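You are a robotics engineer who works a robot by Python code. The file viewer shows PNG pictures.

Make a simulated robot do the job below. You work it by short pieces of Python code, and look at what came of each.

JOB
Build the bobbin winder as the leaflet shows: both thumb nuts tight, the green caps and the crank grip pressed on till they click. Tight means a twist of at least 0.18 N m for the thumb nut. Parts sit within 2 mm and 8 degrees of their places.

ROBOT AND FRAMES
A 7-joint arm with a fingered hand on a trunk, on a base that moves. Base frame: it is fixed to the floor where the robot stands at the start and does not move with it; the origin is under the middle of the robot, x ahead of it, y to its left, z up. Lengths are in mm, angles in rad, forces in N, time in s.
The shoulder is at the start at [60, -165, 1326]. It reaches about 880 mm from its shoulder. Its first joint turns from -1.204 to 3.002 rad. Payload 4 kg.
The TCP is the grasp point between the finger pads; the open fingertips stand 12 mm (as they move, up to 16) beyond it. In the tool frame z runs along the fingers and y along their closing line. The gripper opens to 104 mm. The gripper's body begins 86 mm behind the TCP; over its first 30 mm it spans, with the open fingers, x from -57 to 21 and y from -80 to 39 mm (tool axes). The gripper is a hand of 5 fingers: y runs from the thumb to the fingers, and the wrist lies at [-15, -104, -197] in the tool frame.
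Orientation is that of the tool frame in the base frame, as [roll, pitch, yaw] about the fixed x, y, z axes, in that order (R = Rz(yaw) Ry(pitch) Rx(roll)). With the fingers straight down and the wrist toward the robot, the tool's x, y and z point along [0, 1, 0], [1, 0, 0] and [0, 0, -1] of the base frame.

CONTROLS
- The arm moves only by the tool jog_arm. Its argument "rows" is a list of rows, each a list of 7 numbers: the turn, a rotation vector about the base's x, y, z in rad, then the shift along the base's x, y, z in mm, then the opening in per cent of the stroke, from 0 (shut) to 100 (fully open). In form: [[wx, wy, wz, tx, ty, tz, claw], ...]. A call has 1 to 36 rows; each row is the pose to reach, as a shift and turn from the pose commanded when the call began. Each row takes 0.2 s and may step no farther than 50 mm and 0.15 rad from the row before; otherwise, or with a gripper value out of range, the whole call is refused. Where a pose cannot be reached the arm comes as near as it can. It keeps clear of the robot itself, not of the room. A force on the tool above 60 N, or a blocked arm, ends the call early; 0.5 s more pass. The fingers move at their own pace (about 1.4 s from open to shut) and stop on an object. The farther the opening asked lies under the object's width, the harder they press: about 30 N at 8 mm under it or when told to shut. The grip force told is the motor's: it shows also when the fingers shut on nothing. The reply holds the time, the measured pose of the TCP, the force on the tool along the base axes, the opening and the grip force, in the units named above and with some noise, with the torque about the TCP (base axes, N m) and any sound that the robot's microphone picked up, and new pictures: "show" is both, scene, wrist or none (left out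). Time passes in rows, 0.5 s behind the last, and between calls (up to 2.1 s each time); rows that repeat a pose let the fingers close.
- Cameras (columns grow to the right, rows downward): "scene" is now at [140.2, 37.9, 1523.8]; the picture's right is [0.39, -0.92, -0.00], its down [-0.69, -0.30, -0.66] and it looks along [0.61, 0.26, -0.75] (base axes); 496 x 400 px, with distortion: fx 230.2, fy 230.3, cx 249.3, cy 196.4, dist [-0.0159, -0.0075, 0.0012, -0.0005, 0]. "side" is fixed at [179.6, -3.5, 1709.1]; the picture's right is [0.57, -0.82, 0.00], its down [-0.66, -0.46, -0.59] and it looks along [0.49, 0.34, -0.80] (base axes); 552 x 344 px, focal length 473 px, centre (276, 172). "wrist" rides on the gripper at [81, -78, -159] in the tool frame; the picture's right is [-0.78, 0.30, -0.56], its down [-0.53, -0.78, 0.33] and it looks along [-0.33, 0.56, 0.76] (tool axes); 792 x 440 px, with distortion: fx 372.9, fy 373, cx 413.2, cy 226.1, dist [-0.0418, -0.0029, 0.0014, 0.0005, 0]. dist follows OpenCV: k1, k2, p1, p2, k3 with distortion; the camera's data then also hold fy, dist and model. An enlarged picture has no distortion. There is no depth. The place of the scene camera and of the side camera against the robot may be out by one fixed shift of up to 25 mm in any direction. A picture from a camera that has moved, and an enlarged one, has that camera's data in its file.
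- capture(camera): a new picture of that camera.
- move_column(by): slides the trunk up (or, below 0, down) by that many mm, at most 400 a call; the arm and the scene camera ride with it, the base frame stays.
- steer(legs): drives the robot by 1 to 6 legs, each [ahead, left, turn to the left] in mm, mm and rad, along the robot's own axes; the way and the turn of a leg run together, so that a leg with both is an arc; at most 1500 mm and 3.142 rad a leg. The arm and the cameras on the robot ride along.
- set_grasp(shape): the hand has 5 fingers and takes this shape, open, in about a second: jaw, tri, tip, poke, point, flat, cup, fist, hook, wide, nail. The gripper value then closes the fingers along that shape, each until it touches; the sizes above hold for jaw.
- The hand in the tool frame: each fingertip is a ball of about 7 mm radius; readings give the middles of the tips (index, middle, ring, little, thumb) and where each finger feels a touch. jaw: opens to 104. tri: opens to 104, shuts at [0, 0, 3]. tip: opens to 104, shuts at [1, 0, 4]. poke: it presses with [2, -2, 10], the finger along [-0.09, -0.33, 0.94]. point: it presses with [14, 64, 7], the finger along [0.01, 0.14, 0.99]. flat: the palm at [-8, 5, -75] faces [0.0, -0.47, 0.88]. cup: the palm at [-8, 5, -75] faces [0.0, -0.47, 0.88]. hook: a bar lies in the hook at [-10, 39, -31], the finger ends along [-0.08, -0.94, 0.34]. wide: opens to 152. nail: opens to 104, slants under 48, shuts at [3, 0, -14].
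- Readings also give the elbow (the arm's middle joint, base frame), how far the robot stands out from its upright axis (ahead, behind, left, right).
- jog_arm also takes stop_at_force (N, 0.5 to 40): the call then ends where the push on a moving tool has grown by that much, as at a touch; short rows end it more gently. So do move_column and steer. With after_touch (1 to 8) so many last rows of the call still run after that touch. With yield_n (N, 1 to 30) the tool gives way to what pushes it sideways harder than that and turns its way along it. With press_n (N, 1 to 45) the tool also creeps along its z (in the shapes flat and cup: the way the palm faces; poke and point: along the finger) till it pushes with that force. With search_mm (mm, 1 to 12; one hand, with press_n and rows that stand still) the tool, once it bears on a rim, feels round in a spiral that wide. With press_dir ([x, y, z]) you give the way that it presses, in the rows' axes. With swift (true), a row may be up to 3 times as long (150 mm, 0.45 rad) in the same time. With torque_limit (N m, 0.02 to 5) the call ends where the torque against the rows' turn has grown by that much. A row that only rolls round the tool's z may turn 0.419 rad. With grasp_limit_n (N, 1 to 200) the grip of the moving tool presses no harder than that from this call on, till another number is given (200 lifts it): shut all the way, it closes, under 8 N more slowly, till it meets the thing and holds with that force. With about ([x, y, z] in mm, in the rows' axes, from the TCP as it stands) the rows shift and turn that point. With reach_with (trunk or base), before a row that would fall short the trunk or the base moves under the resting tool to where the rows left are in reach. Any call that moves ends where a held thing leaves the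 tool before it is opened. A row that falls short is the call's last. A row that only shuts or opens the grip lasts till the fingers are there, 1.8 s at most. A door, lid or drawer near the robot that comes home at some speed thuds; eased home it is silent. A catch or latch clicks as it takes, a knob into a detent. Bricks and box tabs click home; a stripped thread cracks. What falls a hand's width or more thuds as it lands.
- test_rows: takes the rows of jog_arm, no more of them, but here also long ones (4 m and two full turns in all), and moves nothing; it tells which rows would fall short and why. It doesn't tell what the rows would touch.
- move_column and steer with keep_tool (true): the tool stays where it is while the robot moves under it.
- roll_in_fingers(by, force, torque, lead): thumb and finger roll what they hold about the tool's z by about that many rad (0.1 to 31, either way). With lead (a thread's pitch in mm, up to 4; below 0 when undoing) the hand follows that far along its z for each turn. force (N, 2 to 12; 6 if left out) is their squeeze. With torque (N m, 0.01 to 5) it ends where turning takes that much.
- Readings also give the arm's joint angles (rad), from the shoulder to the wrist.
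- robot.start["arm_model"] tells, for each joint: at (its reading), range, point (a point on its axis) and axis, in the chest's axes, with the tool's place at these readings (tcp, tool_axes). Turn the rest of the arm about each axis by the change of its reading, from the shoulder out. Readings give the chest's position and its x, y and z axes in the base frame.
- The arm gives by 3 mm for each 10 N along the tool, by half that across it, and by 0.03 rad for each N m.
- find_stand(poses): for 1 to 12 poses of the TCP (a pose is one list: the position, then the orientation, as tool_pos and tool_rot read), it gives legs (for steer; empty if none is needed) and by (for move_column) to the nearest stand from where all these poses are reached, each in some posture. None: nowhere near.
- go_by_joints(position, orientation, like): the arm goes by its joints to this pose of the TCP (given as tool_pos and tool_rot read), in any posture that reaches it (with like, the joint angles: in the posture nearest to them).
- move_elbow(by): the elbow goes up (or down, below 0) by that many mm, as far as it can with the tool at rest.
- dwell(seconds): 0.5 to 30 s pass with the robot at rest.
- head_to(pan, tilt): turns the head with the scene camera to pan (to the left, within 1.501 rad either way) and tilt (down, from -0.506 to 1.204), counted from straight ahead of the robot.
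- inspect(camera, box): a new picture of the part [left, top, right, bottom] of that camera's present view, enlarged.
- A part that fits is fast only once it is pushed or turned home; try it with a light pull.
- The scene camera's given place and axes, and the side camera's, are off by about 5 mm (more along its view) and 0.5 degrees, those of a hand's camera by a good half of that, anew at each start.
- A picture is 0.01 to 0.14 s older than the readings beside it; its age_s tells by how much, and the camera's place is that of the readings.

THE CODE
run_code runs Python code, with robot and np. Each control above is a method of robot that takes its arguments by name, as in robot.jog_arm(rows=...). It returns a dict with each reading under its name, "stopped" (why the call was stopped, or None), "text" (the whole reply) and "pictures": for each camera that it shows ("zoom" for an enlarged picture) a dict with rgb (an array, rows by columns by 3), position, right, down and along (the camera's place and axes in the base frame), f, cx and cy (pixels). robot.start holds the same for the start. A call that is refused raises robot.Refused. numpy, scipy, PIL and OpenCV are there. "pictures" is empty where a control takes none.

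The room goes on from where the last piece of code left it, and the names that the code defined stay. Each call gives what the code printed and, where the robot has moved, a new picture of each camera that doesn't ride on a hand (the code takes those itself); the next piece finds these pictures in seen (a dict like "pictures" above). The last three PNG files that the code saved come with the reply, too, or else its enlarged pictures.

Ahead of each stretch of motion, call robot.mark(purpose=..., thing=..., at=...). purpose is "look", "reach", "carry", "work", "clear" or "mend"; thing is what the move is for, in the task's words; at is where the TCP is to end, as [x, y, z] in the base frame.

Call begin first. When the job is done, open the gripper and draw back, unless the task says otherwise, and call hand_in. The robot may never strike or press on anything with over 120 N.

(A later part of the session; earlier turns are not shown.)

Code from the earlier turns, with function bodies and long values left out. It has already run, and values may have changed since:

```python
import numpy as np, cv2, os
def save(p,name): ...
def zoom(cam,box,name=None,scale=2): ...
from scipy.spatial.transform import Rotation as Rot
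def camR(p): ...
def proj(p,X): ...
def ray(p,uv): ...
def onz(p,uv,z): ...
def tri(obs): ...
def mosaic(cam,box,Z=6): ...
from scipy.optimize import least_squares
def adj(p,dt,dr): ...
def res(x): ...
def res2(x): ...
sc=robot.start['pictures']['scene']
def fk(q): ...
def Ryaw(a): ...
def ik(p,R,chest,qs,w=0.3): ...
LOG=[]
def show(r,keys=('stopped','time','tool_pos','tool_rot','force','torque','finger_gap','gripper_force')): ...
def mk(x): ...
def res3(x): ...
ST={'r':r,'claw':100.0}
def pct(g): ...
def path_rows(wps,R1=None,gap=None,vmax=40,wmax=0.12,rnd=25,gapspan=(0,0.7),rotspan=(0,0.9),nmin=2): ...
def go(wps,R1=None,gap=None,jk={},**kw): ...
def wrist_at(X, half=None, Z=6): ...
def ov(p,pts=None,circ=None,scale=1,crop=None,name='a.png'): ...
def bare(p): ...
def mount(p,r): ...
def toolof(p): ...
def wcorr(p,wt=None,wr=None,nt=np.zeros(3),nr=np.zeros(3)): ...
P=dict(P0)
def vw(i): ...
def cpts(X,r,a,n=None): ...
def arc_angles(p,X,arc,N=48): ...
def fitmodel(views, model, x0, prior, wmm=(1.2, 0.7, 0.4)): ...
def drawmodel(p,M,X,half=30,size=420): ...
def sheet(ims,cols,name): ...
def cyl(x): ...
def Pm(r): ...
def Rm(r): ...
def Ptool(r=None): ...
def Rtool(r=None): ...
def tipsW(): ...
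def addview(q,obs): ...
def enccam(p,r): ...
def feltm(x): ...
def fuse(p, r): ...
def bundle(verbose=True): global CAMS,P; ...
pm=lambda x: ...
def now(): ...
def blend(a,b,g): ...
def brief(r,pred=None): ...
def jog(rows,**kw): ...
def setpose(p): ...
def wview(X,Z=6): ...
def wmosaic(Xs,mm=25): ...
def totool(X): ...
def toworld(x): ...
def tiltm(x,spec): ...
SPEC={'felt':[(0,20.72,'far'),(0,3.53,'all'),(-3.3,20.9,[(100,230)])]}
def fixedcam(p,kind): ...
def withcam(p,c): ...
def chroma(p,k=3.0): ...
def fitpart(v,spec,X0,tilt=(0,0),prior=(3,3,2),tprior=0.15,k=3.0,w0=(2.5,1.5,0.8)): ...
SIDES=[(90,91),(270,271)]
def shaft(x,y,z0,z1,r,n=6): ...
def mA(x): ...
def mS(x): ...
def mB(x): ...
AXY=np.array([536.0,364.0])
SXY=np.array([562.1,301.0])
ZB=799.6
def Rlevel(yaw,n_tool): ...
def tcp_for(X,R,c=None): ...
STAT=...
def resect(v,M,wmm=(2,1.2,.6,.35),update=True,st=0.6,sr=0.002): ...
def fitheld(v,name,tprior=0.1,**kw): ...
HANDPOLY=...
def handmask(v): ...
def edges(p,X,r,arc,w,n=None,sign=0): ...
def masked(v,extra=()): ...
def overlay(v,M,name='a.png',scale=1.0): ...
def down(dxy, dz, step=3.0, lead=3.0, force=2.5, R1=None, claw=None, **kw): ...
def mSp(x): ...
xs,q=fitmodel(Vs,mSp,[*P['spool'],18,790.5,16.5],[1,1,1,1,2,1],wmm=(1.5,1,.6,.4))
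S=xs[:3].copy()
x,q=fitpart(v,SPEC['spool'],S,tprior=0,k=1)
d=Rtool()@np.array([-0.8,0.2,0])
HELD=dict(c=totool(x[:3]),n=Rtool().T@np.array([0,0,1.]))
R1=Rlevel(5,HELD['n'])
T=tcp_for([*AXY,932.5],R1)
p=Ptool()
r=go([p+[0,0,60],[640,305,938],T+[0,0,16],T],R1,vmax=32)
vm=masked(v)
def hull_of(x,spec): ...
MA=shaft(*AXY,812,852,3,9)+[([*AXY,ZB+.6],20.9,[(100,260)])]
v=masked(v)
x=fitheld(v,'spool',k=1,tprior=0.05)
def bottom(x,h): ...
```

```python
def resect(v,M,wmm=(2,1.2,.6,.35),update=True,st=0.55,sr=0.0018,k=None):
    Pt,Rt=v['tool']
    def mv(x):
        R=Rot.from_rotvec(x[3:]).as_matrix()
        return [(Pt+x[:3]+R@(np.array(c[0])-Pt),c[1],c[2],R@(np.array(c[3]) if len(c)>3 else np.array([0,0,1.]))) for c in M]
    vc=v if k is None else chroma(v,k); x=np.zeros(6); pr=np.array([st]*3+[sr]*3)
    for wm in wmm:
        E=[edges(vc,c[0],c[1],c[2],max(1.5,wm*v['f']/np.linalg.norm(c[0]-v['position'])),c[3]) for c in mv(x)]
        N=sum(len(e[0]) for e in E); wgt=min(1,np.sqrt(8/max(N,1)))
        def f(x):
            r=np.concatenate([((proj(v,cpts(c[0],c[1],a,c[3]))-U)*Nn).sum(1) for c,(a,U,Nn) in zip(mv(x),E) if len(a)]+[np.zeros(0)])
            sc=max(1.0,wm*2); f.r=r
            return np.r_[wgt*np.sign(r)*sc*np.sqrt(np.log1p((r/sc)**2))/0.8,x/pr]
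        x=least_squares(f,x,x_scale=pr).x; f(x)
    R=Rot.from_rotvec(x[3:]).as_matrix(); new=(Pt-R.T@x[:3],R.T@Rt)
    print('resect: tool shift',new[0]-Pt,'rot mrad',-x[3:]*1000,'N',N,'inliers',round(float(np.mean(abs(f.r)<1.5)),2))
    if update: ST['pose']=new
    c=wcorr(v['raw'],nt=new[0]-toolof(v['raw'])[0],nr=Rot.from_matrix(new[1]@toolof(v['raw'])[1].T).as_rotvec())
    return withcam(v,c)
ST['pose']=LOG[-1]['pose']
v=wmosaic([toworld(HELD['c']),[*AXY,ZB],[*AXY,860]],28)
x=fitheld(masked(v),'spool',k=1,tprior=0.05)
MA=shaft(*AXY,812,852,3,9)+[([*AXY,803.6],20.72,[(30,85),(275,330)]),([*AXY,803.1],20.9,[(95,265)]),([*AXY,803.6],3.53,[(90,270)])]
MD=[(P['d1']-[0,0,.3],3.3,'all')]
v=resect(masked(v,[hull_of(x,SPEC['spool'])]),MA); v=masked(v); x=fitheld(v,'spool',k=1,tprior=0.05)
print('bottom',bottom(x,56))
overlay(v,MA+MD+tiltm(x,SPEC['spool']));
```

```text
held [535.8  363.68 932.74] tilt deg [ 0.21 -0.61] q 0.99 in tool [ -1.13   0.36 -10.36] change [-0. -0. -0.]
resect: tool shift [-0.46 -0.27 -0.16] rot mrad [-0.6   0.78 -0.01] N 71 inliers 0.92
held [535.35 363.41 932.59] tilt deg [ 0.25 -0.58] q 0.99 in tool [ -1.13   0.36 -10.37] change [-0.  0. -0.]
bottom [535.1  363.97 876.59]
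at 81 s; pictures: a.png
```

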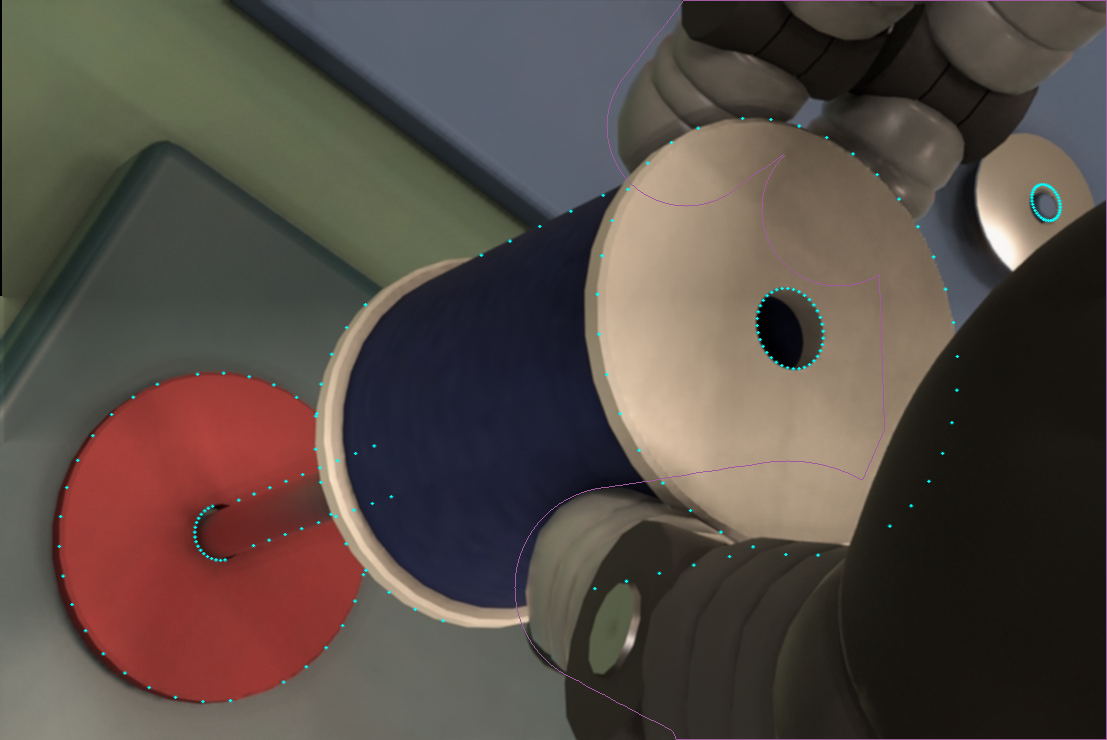

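```python
r=down([0.85,0.2],-73.5,step=3.5,lead=3.5,force=3)
v=masked(wmosaic([toworld(HELD['c']),[*AXY,ZB]],28)); x=fitheld(v,'spool',k=1,tprior=0.05); print('bottom',bottom(x,56))
overlay(v,tiltm(x,SPEC['spool'])+[([*AXY,870.7],1.4,'all')]);
```

```text
t=82.9 P=[535.63 365.4  904.58] dev=[-0.19  0.75 55.87] yaw=4.95 tilt=[ 0.4  -0.35] F=[0.1, -0.3, -1.1] T=[-0.02, 0.01, -0.05] gap=27.7 gf=6.2 tips=[8.7, 20.3, 3.8],[-0.1, -22.4, 2.8] q=[ 0.18  0.5  -1.04  2.25 -0.16 -1.56  1.03] cz=1326.4
   >> touch: [[5.9, 14.7, 3.7], [-7.0, 15.5, 3.7], -, -, [-1.1, -16.2, 2.9]]
   >> stopped in row 7: the force on the tool changed by as much as was asked; the commanded pose now lies on the row's line, as far along as the tool got
held [535.93 364.28 915.05] tilt deg [ 0.26 -0.68] q 0.99 in tool [ -1.2    0.27 -10.46] change [-0.08 -0.09 -0.1 ]
bottom [535.68 364.95 859.05]
at 83 s; pictures: scene, side, a.png
```

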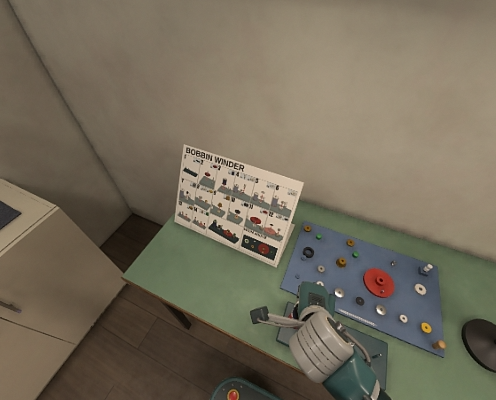

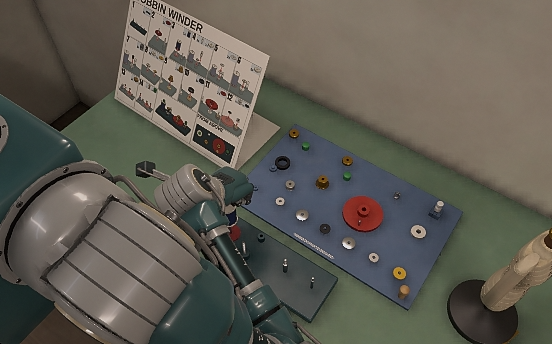

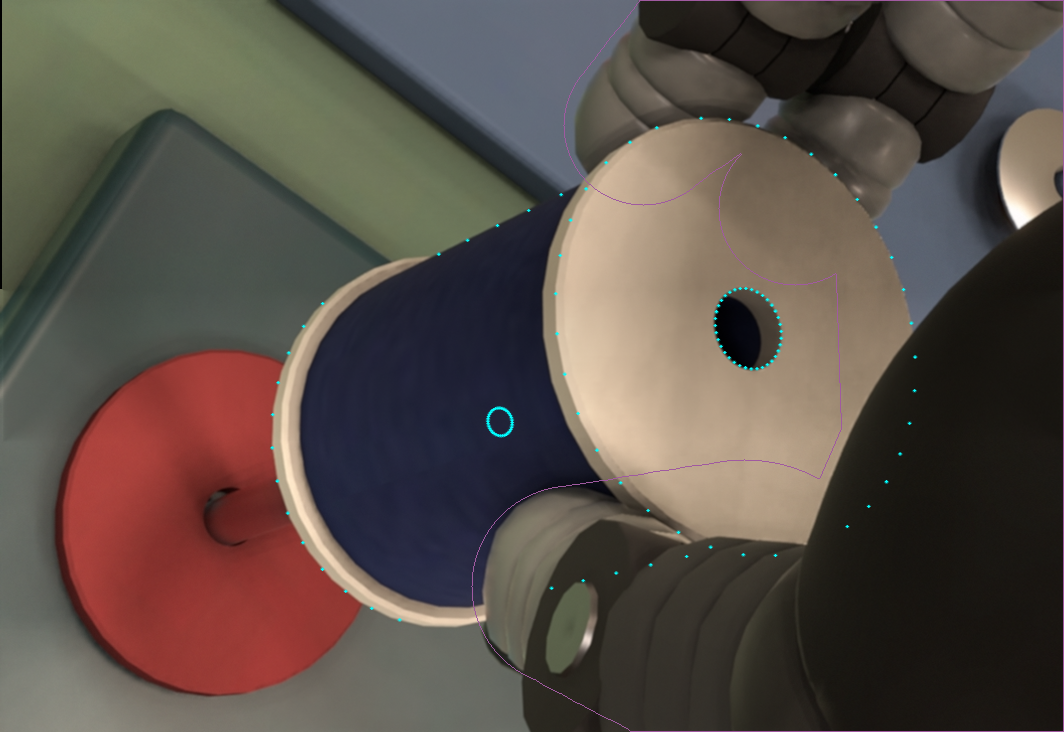

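```python
v=resect(masked(v,[hull_of(x,SPEC['spool'])]),MA); v=masked(v); x=fitheld(v,'spool',k=1,tprior=0.05)
print('bottom',bottom(x,56))
overlay(v,MA+MD+tiltm(x,SPEC['spool']));
```

```text
resect: tool shift [ 0.06 -0.59  0.11] rot mrad [-0.62 -0.1  -0.  ] N 58 inliers 0.98
held [535.98 363.71 915.18] tilt deg [ 0.25 -0.65] q 0.99 in tool [ -1.2    0.26 -10.48] change [ 0.01 -0.01 -0.02]
bottom [535.73 364.34 859.18]
at 83 s; pictures: a.png
```

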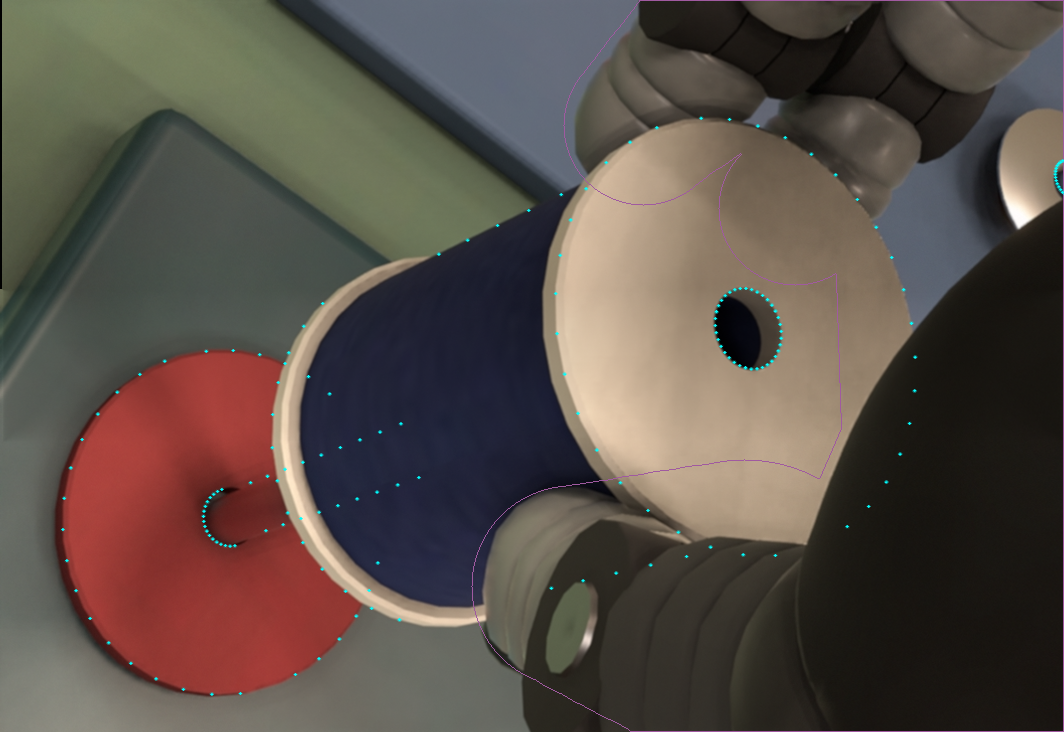

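```python
r=down([0.1,-0.1],-56,step=3.5,lead=3.5,force=4)
v=masked(wmosaic([toworld(HELD['c']),[*AXY,ZB]],28)); x=fitheld(v,'spool',k=1,tprior=0.05); print('bottom',bottom(x,56))
overlay(v,tiltm(x,SPEC['spool'])+[([*AXY,870.7],1.4,'all')]);
```

```text
t=86.5 P=[536.25 364.85 848.95] dev=[0.92 0.28 0.51] yaw=5.00 tilt=[ 0.38 -0.36] F=[-0.1, 0.7, -0.5] T=[0.0, 0.04, 0.01] gap=27.8 gf=6.1 tips=[9.4, 18.2, 3.8],[1.1, -23.0, 3.2] q=[ 0.12  0.51 -1.06  2.1  -0.22 -1.39  1.08] cz=1326.4
   >> touch: [[5.9, 14.7, 3.8], [-6.7, 14.7, 3.0], -, -, [-0.6, -16.1, 2.7]]
held [536.4  363.85 859.16] tilt deg [-0.07 -0.01] q 0.91 in tool [ -1.07   0.12 -10.21] change [ 0.12 -0.14  0.27]
bottom [536.46 363.86 803.16]
at 87 s; pictures: scene, side, a.png
```

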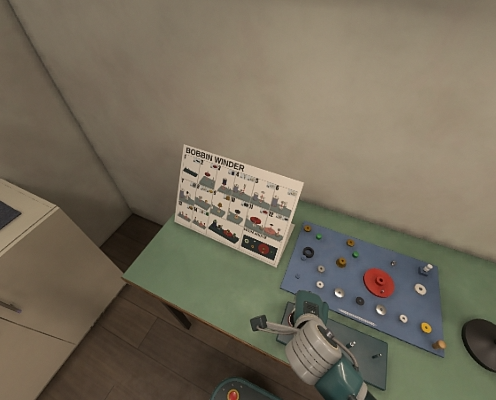

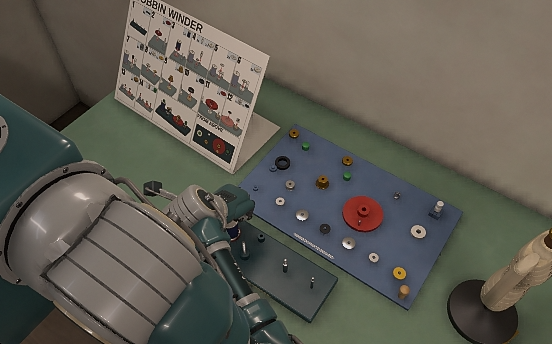

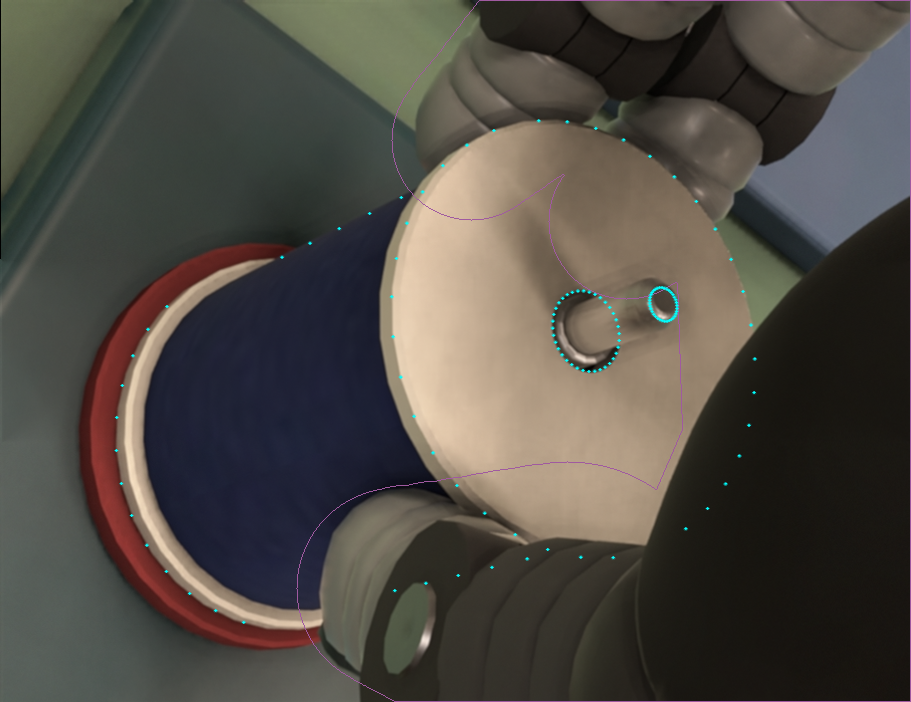

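```python
print('elbows',[l['elbow'] for l in LOG[-8:]])
d=ray(sc,(408,170))[0]; print('statue top',sc['position']+d*(690-sc['position'][0])/d[0])
robot.mark(purpose='clear',thing='spool',at=[536,365,895])
r=jog([[0,0,0,0,0,0,pct(48)]])
robot.mark(purpose='reach',thing='white thread guide',at=[841,20,833])
p=Ptool(); Gd=P['guide']
r=go([p+[0,0,60],[800,60,900],[Gd[0]-1.5,Gd[1],868]],Ryaw(0),gap=30,vmax=42,rnd=22,gapspan=(0.3,0.8)); print(r['elbow'],r['fingertips'])
v=masked(wmosaic([Gd,Gd-[0,0,40],P['spring']],22))
overlay(v,[(Gd,6,'all'),(P['spring'],6,'all')]);
```

```text
elbows [[261.8, 33.7, 1033.0], [448.8, 39.8, 1105.2], [448.5, 41.0, 1105.9], [447.2, 57.9, 1094.0], [447.2, 57.9, 1094.0], [318.5, 53.7, 1027.2], [312.1, 56.2, 1027.6], [297.1, 55.9, 1023.9]]
statue top [ 690.   -160.79 1137.12]
t=88.1 P=[536.6  365.04 849.2 ] dev=[0.71 0.39 0.51] yaw=5.01 tilt=[ 0.37 -0.3 ] F=[0.7, 1.0, 0.1] T=[-0.03, 0.04, -0.02] gap=47.7 gf=0.1 tips=[8.7, 29.9, 4.1],[-0.2, -32.8, 2.9] q=[ 0.12  0.51 -1.06  2.1  -0.22 -1.39  1.08] cz=1326.4
   >> mean force: [0.04, 0.16, -0.12]
t=92.2 P=[840.13  20.62 867.35] dev=[ 1.27  0.43 -1.29] yaw=0.10 tilt=[ 0.06 -0.06] F=[-0.5, 0.2, 0.1] T=[-0.01, 0.02, -0.02] gap=31.1 gf=0.1 tips=[8.7, 22.1, 3.9],[-0.3, -23.1, 2.7] q=[ 0.66  0.75 -0.73  1.1   0.84 -0.76  0.19] cz=1326.8
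[421.4, -14.8, 1131.9] [[8.7, 22.1, 3.9], [-8.8, 22.6, 4.4], [-24.9, -7.2, -54.8], [-36.5, -8.2, -61.9], [-0.3, -23.1, 2.7]]
at 92 s; pictures: scene, side, a.png
```

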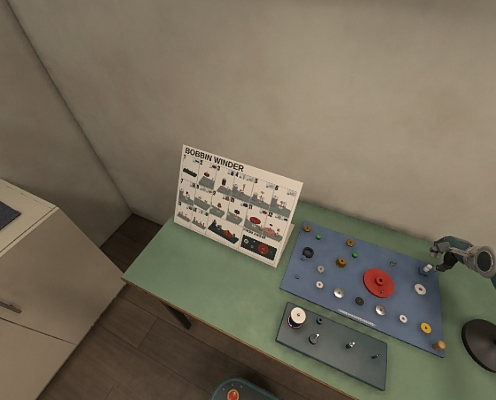

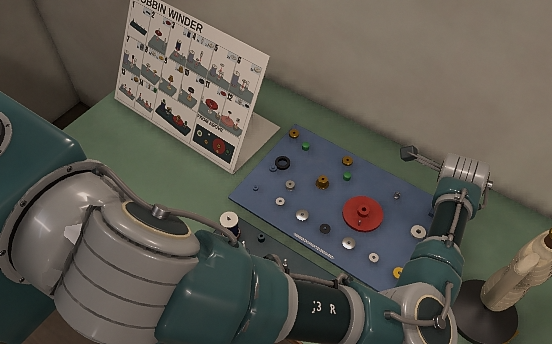

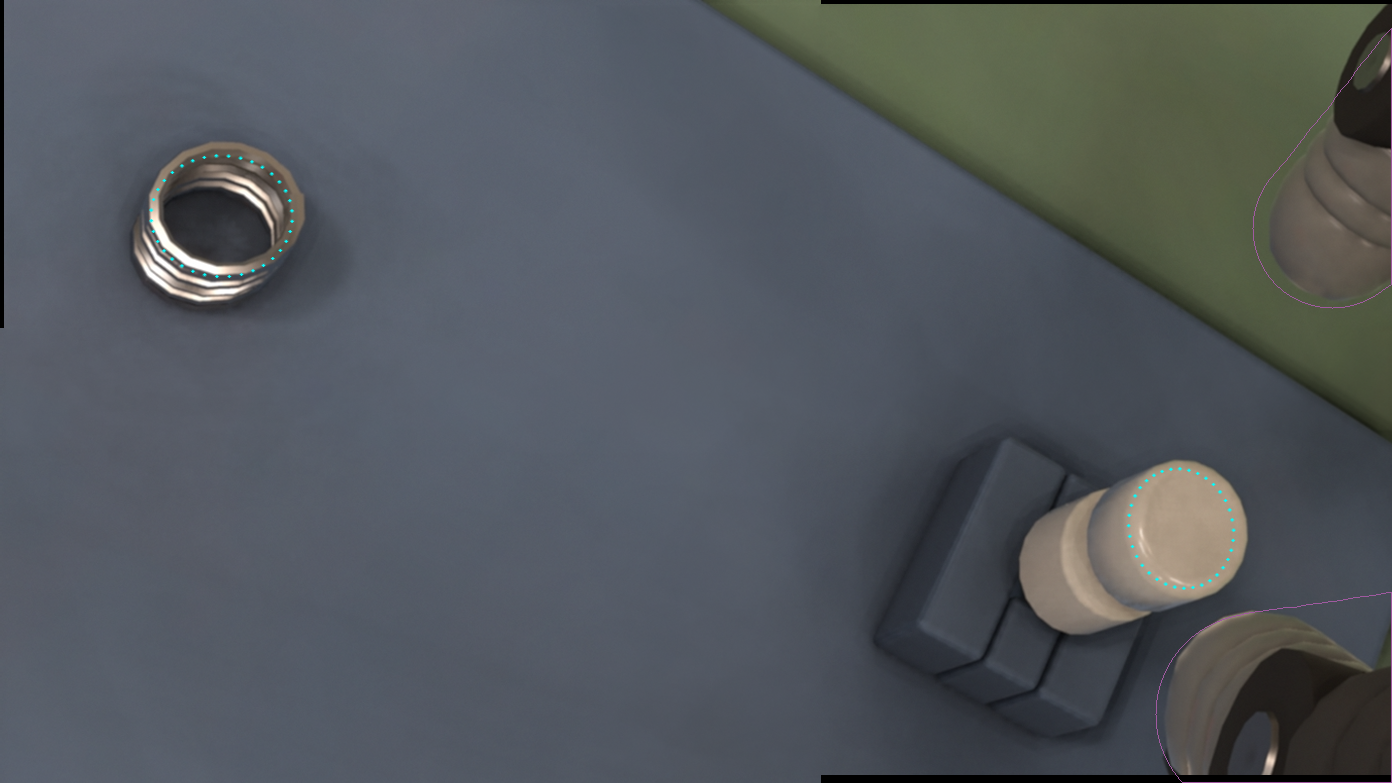

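```python
W10=v
def gspec(R,h): return [(-.8,R-.15,'far'),(-h+.2,R-.1,'near')]+[(-z,R,SIDES) for z in (3,5,7,9,h-8,h-6,h-4,h-2)]
mG=lambda x:tiltm(x[:5],gspec(x[5],x[6]))
Vs=[vw(0),vw(2),vw(3),vw(9)]
xg,q=fitmodel(Vs,mG,[*P['guide'][:2],835,0,0,7.3,28],[1.5,1.5,2,.03,.03,1,3],wmm=(2,1.2,.7,.4)); print(xg,q)
SPEC['guide']=gspec(xg[5],xg[6])
def sspec(R,h): return [(-.6,R,'far'),(-h+.6,R,'near'),(-.6,R-1.3,[(100,260)])]+[(-z,R,SIDES) for z in (4,7,10)]
mS_=lambda x:tiltm([*x[:3],0,0],sspec(x[3],x[4]))
xsp,q=fitmodel([vw(0),vw(2),vw(3)],mS_,[*P['spring'][:2],805.5,6.7,15],[1.5,1.5,2,1,3],wmm=(1.5,1,.6)); print(xsp,q)
W10=resect(W10,mG(xg)+mS_(xsp)[:2])
x,q=fitpart(W10,SPEC['guide'],xg[:3],tilt=xg[3:5],tprior=0.02,k=1); print(x,q,totool(x[:3]))
sheet([drawmodel(p,mG(xg),xg[:3]-[0,0,16],24,380) for p in Vs+[W10]]+[drawmodel(p,mS_(xsp),xsp[:3]-[0,0,7],16,380) for p in Vs[:3]+[W10]],5,'a.png')
```

```text
[840.74  19.98 836.64  -0.01  -0.     6.81  29.17] 0.8810572687224669
[832.66 111.77 804.21   6.42  13.66] 0.8181818181818182
resect: tool shift [-0.47  0.06 -0.88] rot mrad [-0.33  0.27  0.55] N 83 inliers 0.59
[836.44  24.09 843.57  -0.07   0.07] 0.890625 [ 3.45 -3.23 22.89]
at 92 s; pictures: a.png
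```

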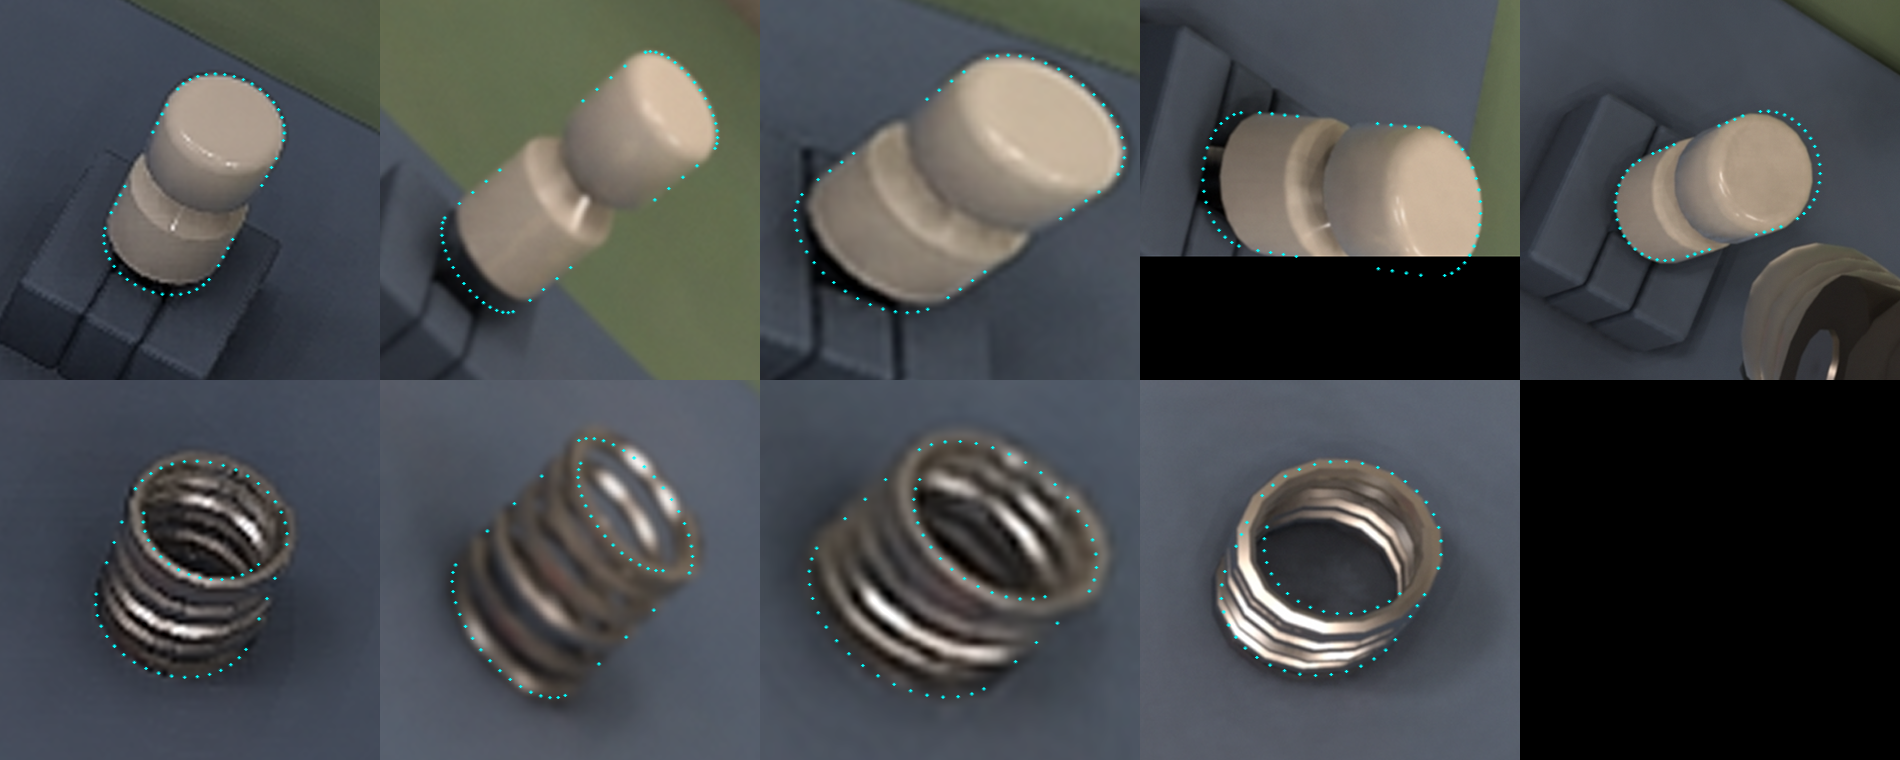

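```python
ST['pose']=LOG[-1]['pose']; W10=v
def gspec(R,h): return [(-1.0,R-.2,'far'),(-h+.2,R-.1,'near')]+[(-z,R,SIDES) for z in (3,5,7,9,h-7,h-5.5,h-4,h-2)]
xg,q=fitmodel(Vs,mG,[*xg[:2],836.6,0,0,6.9,26.2],[1.5,1.5,2,.01,.01,1,2],wmm=(1.2,.7,.4)); print(xg,q)
SPEC['guide']=gspec(xg[5],xg[6])
W10=resect(W10,mG(xg))
x,q=fitpart(W10,SPEC['guide'],xg[:3],tilt=xg[3:5],tprior=0.02,k=1,prior=(1,1,.5)); print(x,q,totool(x[:3]))
sheet([drawmodel(p,mG(xg),xg[:3]-[0,0,16],24,380) for p in Vs+[W10]],5,'a.png')
```

```text
[840.72  19.97 836.84  -0.     0.     6.87  26.69] 0.9554655870445344
resect: tool shift [ 0.11 -0.42 -0.14] rot mrad [-0.3  -0.28 -0.  ] N 64 inliers 0.98
[839.    21.7  840.62  -0.02   0.02] 1.0 [ 1.54 -1.27 26.59]
at 92 s; pictures: a.png
```

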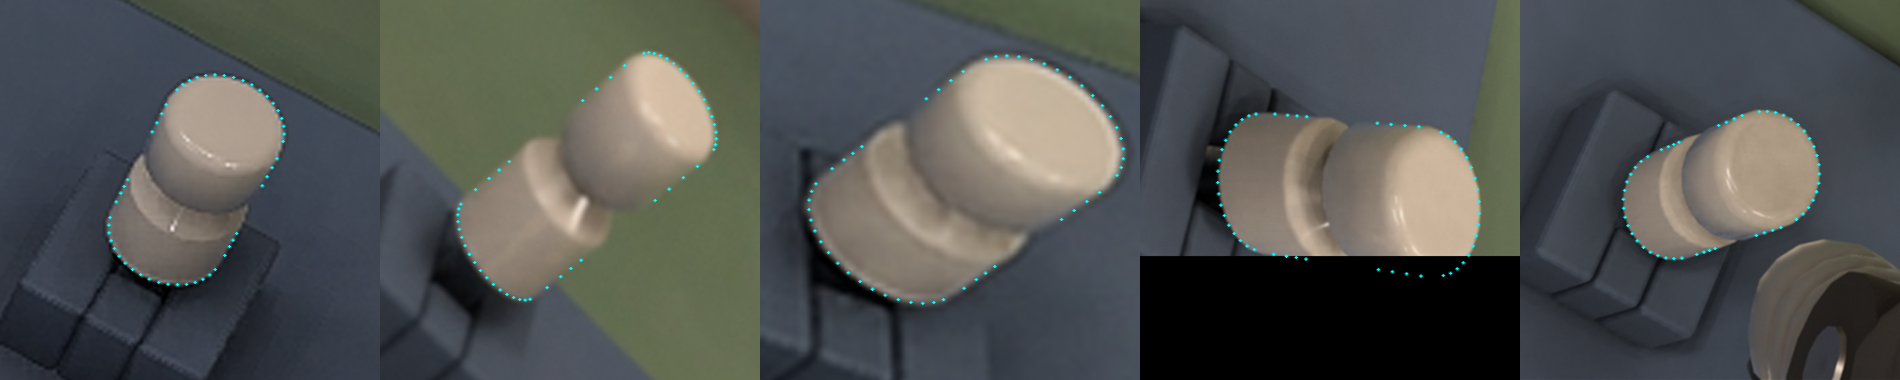

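```python
def fitw(views,model,x0,prior,wmm=(1.2,.7,.4),neff=12,xp=None):
    # like fitmodel, but the edges together count as only neff independent measurements
    x=np.array(x0,float); xp=x.copy() if xp is None else np.array(xp,float); prior=np.array(prior,float)
    for wm in wmm:
        E=[(p,ci)+edges(p,c[0],c[1],c[2],max(1.5,wm*p['f']/np.linalg.norm(np.array(c[0])-p['position'])),c[3] if len(c)>3 else None) for p in views for ci,c in enumerate(model(x))]
        N=sum(len(e[2]) for e in E); wgt=min(1,np.sqrt(neff*len(views)/max(N,1))); sc=max(1.0,wm*2)
        def f(x):
            M=model(x)
            r=np.concatenate([((proj(p,cpts(M[ci][0],M[ci][1],a,M[ci][3] if len(M[ci])>3 else None))-U)*Nn).sum(1) for p,ci,a,U,Nn in E if len(a)]+[np.zeros(0)]); f.r=r
            return np.r_[wgt*np.sign(r)*sc*np.sqrt(np.log1p((r/sc)**2))/0.6,(x-xp)/prior]
        x=least_squares(f,x,x_scale=np.minimum(prior,1)).x; f(x)
    return x,float(np.mean(abs(f.r)<1.2))
def fitpart(v,spec,X0,tilt=(0,0),prior=(2,2,0.6),tprior=0.05,k=1.0,w0=(2,1.2,0.7)):
    vc=chroma(v,k)
    x,q=fitw([vc],lambda x:tiltm([*x,*tilt],spec),X0,prior,wmm=w0 if tprior>0 else (*w0,.4,.3))
    x=np.r_[x,tilt]
    if tprior>0: x,q=fitw([vc],lambda x:tiltm(x,spec),x,[*prior,tprior,tprior],wmm=(0.9,0.6,0.4,0.3),xp=np.r_[X0,tilt])
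    return x,q
Gd=xg[:3].copy(); SPEC['guide']=gspec(6.98,26.8)
R1=Ryaw(0); T=Gd-R1@np.array([-0.2,1.5,-2.0])
r=go([T],R1,gap=25,vmax=12)
v=masked(wmosaic([Gd,Gd-[0,0,27]],20))
x,q=fitpart(v,SPEC['guide'],Gd,tprior=0); print(x,q,totool(x[:3]),r['fingertips'])
overlay(v,tiltm(x,SPEC['guide']));
```

```text
t=94.1 P=[839.34  20.64 834.78] dev=[ 0.25  0.95 -0.12] yaw=0.10 tilt=[ 0.1  -0.07] F=[0.3, 0.4, 0.2] T=[-0.01, -0.02, 0.02] gap=22.7 gf=0.1 tips=[9.0, 20.1, 4.3],[0.0, -20.3, 2.3] q=[ 0.65  0.7  -0.73  1.    0.85 -0.69  0.14] cz=1326.8
[840.82  20.34 835.8    0.     0.  ] 1.0 [-0.3   1.48 -1.01] [[9.0, 20.1, 4.3], [-8.1, 18.6, 4.2], [-24.9, -7.2, -54.8], [-36.5, -8.2, -61.9], [0.0, -20.3, 2.3]]
at 94 s; pictures: scene, side, a.png
```

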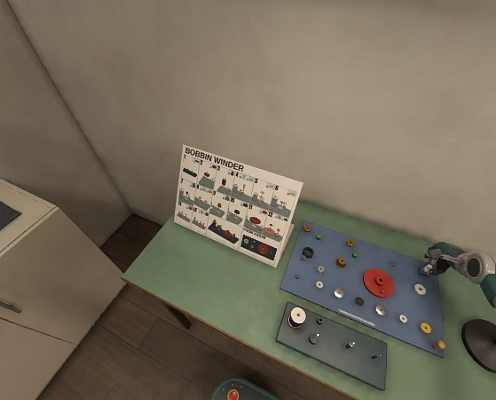

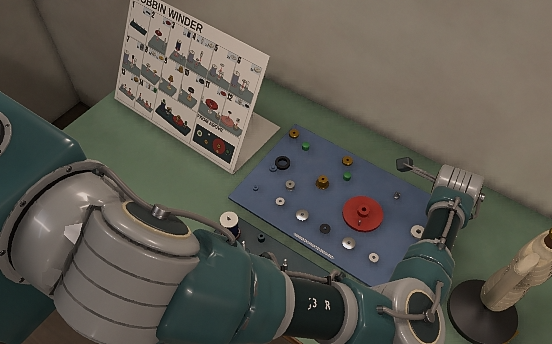

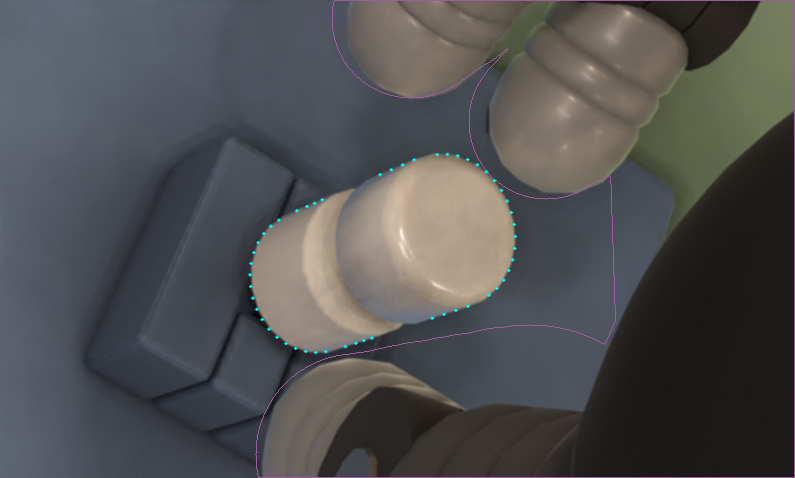

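```python
HELD=dict(c=totool(x[:3]),n=Rtool().T@np.array([0,0,1.]))
r=jog([[0,0,0,0,0,0,0]],grasp_limit_n=6); print(r['fingertips'])
v=masked(wmosaic([Gd,Gd-[0,0,27]],20)); x=fitheld(v,'guide',tprior=0.04)
overlay(v,tiltm(x,SPEC['guide']));
```

```text
t=95.6 P=[839.25  20.76 834.61] dev=[-0.18  0.24 -0.35] yaw=0.14 tilt=[ 0.15 -0.11] F=[0.9, 0.7, -0.4] T=[0.0, -0.01, 0.01] gap=5.0 gf=6.3 tips=[9.8, 8.6, 4.5],[0.5, -11.9, 3.4] q=[ 0.65  0.7  -0.73  1.01  0.85 -0.68  0.14] cz=1326.7
   >> mean force: [0.12, -0.02, 0.1]
   >> touch: [[5.2, 5.7, 3.3], [-5.4, 5.9, 3.9], -, -, [-0.2, -6.2, 2.7]]
[[9.8, 8.6, 4.5], [-8.5, 9.3, 3.8], [-25.3, -7.2, -60.6], [-35.6, -6.7, -65.7], [0.5, -11.9, 3.4]]
held [840.18  20.66 835.69] tilt deg [-1.53  0.83] q 1.0 in tool [-0.11  0.93 -1.08] change [ 0.2  -0.55 -0.07]
at 96 s; pictures: scene, side, a.png
```

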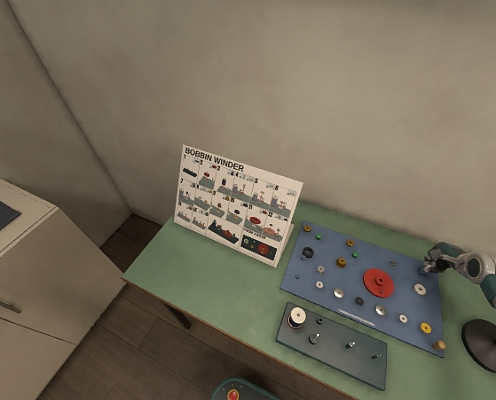

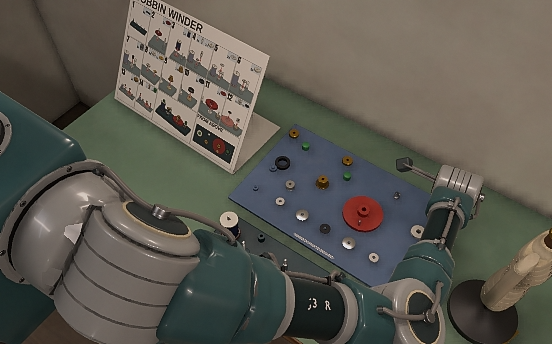

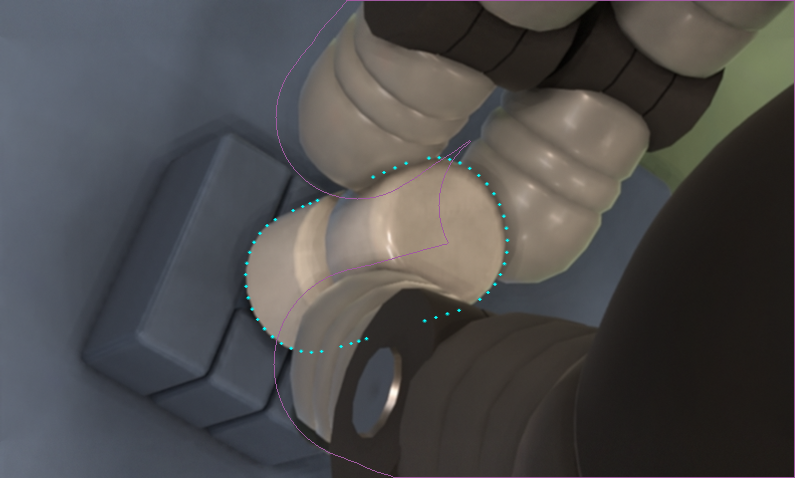

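```python
def handmask(v,fingers=True):
    raw=dict(position=np.zeros(3),right=np.array([1.,0,0]),down=np.array([0,1.,0]),along=np.array([0,0,1.]),f=372.9,fy=373.,cx=413.2,cy=226.1,dist=np.array([-0.0418,-0.0029,0.0014,0.0005,0]))
    d=ray(raw,HANDPOLY); U=d[:,:2]/d[:,2:]*v['f']+[v['cx'],v['cy']]
    m=np.zeros(v['rgb'].shape[:2],np.uint8); cv2.fillPoly(m,[U.round().astype(np.int32)],1)
    Pt,Rt=v['tool']; ft=np.array(ST['r']['fingertips']); nail=ST['r']['shape']=='nail' and ft[0][2]<-5
    chains=[([ft[4],ft[4]+([0,-26,-16] if nail else [0,-6,-29]),np.array([0,-55,-70.])],[8.4,11.5,14])]
    if fingers:
        chains.append(([ft[0],ft[0]+([0,18,-11] if nail else [1,6,-20]),ft[0]+([2,33,-32] if nail else [3,12,-45])],[7.2,9.5,10.5]))
        if ST['r']['shape'] in('tri','jaw'): chains.append(([ft[1],ft[1]+[0,6,-20],ft[1]+[0,12,-45]],[7.2,9.5,10.5]))
    for pts,rs in chains:
        for i in range(len(pts)-1):
            for t in np.linspace(0,1,12):
                X=Pt+Rt@(np.array(pts[i])*(1-t)+np.array(pts[i+1])*t); rr=rs[i]*(1-t)+rs[i+1]*t
                u=proj(v,X)[0]; cv2.circle(m,(int(u[0]),int(u[1])),int(rr*v['f']/((X-v['position'])@v['along'])),1,-1)
    return m
def masked(v,extra=(),fingers=True):
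    w=dict(v); m=handmask(v,fingers)
    for hull in extra:
        U=np.vstack([proj(v,cpts(c[0],c[1],np.linspace(0,6.28,30),c[3] if len(c)>3 else None)) for c in hull]); cv2.fillConvexPoly(m,cv2.convexHull(U.round().astype(np.int32)),1)
    w['mask']=m; return w
SPEC['guide']=[(-1.0,6.78,[(-80,40)]),(-26.6,6.88,'near')]+[(-z,6.98,SIDES) for z in (19.8,21.3,22.8,24.8)]
x=fitheld(masked(v,fingers=False),'guide',tprior=0.04)
robot.mark(purpose='carry',thing='white thread guide into its socket',at=[562,301,842])
R1=Rlevel(5,HELD['n']); T=tcp_for([*SXY,869],R1); p=Ptool()
r=go([p+[0,0,62],[600,265,895],T+[0,0,14],T],R1,vmax=34)
v=wmosaic([toworld(HELD['c']),[*SXY,ZB]],22)
x=fitheld(masked(v,fingers=False),'guide',tprior=0.04)
overlay(masked(v,fingers=False),STAT['sock']+tiltm(x,SPEC['guide']+[(-46,2.5,'near')]),scale=1.5);
```

```text
held [839.94  21.18 835.71] tilt deg [-2.08  2.03] q 1.0 in tool [ 0.41  0.69 -1.1 ] change [ 0.52 -0.24 -0.01]
t=100.0 P=[560.27 300.87 868.8 ] dev=[-2.28  0.62  1.77] yaw=4.81 tilt=[-2.12  1.91] F=[-0.3, -0.4, -0.3] T=[-0.01, 0.0, -0.02] gap=4.9 gf=6.0 tips=[9.8, 8.6, 4.5],[0.5, -11.9, 3.4] q=[ 0.13  0.69 -0.91  2.18  0.02 -1.3   1.03] cz=1326.3
   >> touch: [[6.0, 6.3, 3.6], [-4.7, 5.8, 3.8], -, -, [0.2, -5.7, 2.7]]
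held [560.99 301.4  870.04] tilt deg [ 1.91 -1.09] q 0.97 in tool [ 0.5   0.72 -1.25] change [ 0.1   0.03 -0.15]
at 100 s; pictures: scene, side, a.png
```

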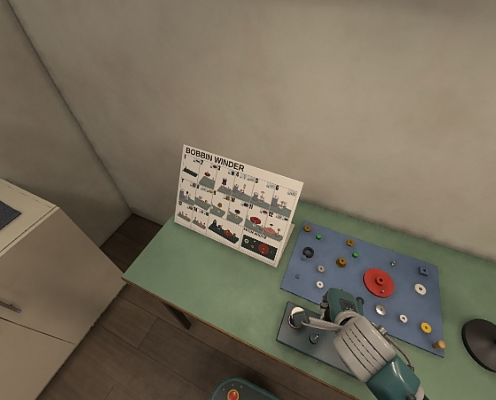

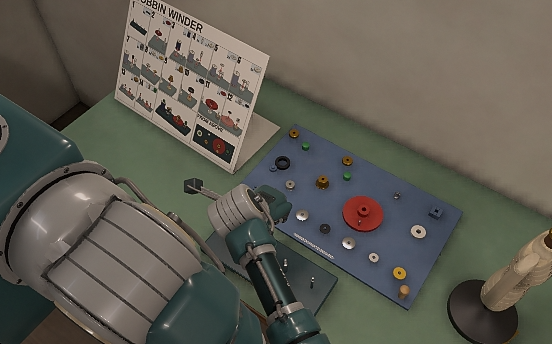

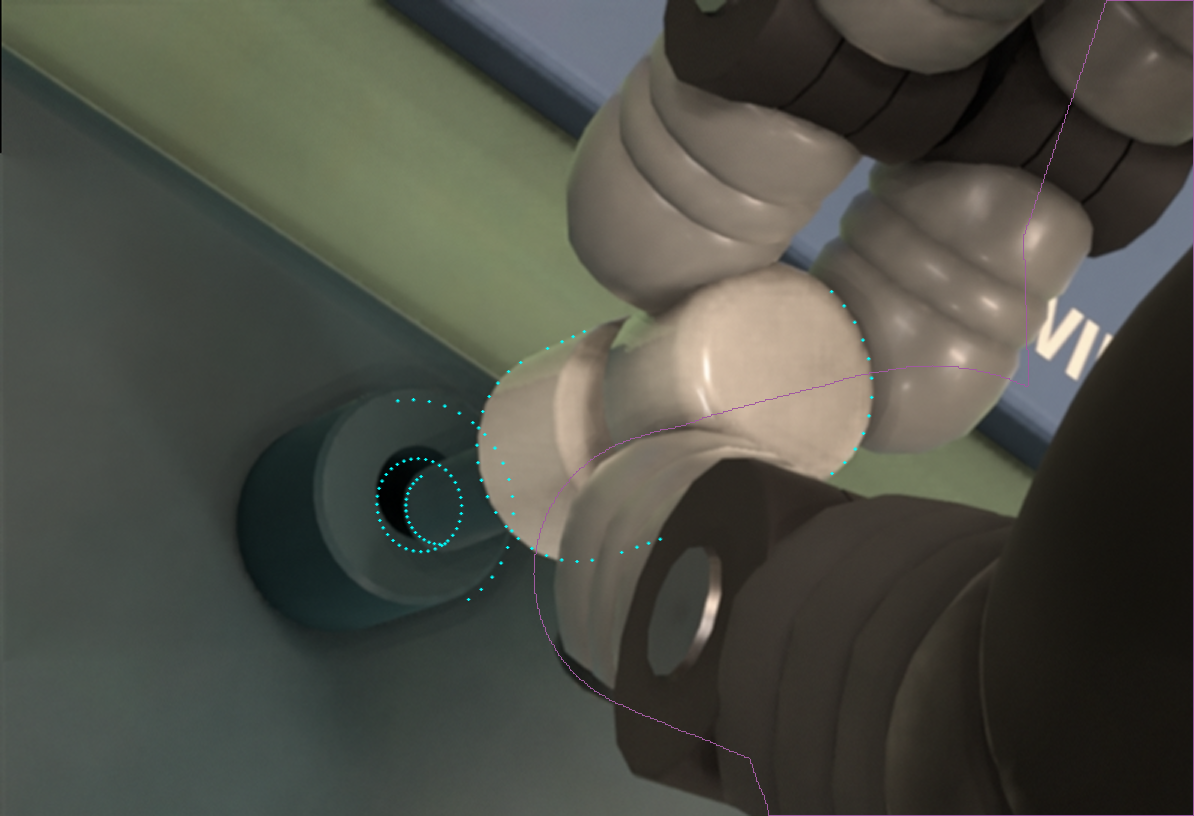

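```python
MS=[([*SXY,815.6],3.34,[(60,230)]),([*SXY,ZB],7.9,[(95,265)])]+shaft(*SXY,803,812,7.95,4)
v=resect(masked(v,[hull_of(x,SPEC['guide'])]),MS)
SPEC['guide']=[(-1.0,6.78,[(-80,40)]),(-26.6,6.88,'near')]+[(-z,6.98,SIDES) for z in (19.8,21.3,22.8,24.8)]+[(-45.7,2.9,[(100,215)])]+[(-z,2.95,SIDES) for z in (39,41,43)]
x=fitheld(masked(v,fingers=False),'guide',tprior=0.04); print('tip',bottom(x,46.2))
vv=dict(v); vv['rgb']=np.clip(255*(v['rgb']/255.)**0.6,0,255).astype(np.uint8)
sheet([drawmodel(vv,MS+tiltm(x,SPEC['guide']),x[:3]-[0,0,35],24,1100)],1,'a.png')
```

```text
resect: tool shift [-0.74 -0.46 -0.1 ] rot mrad [ 0.01  0.63 -0.01] N 54 inliers 0.98
held [560.23 300.97 870.02] tilt deg [ 1.97 -1.07] q 0.92 in tool [ 0.54  0.69 -1.32] change [ 0.03 -0.03 -0.07]
tip [558.64 301.83 823.85]
at 100 s; pictures: a.png
```

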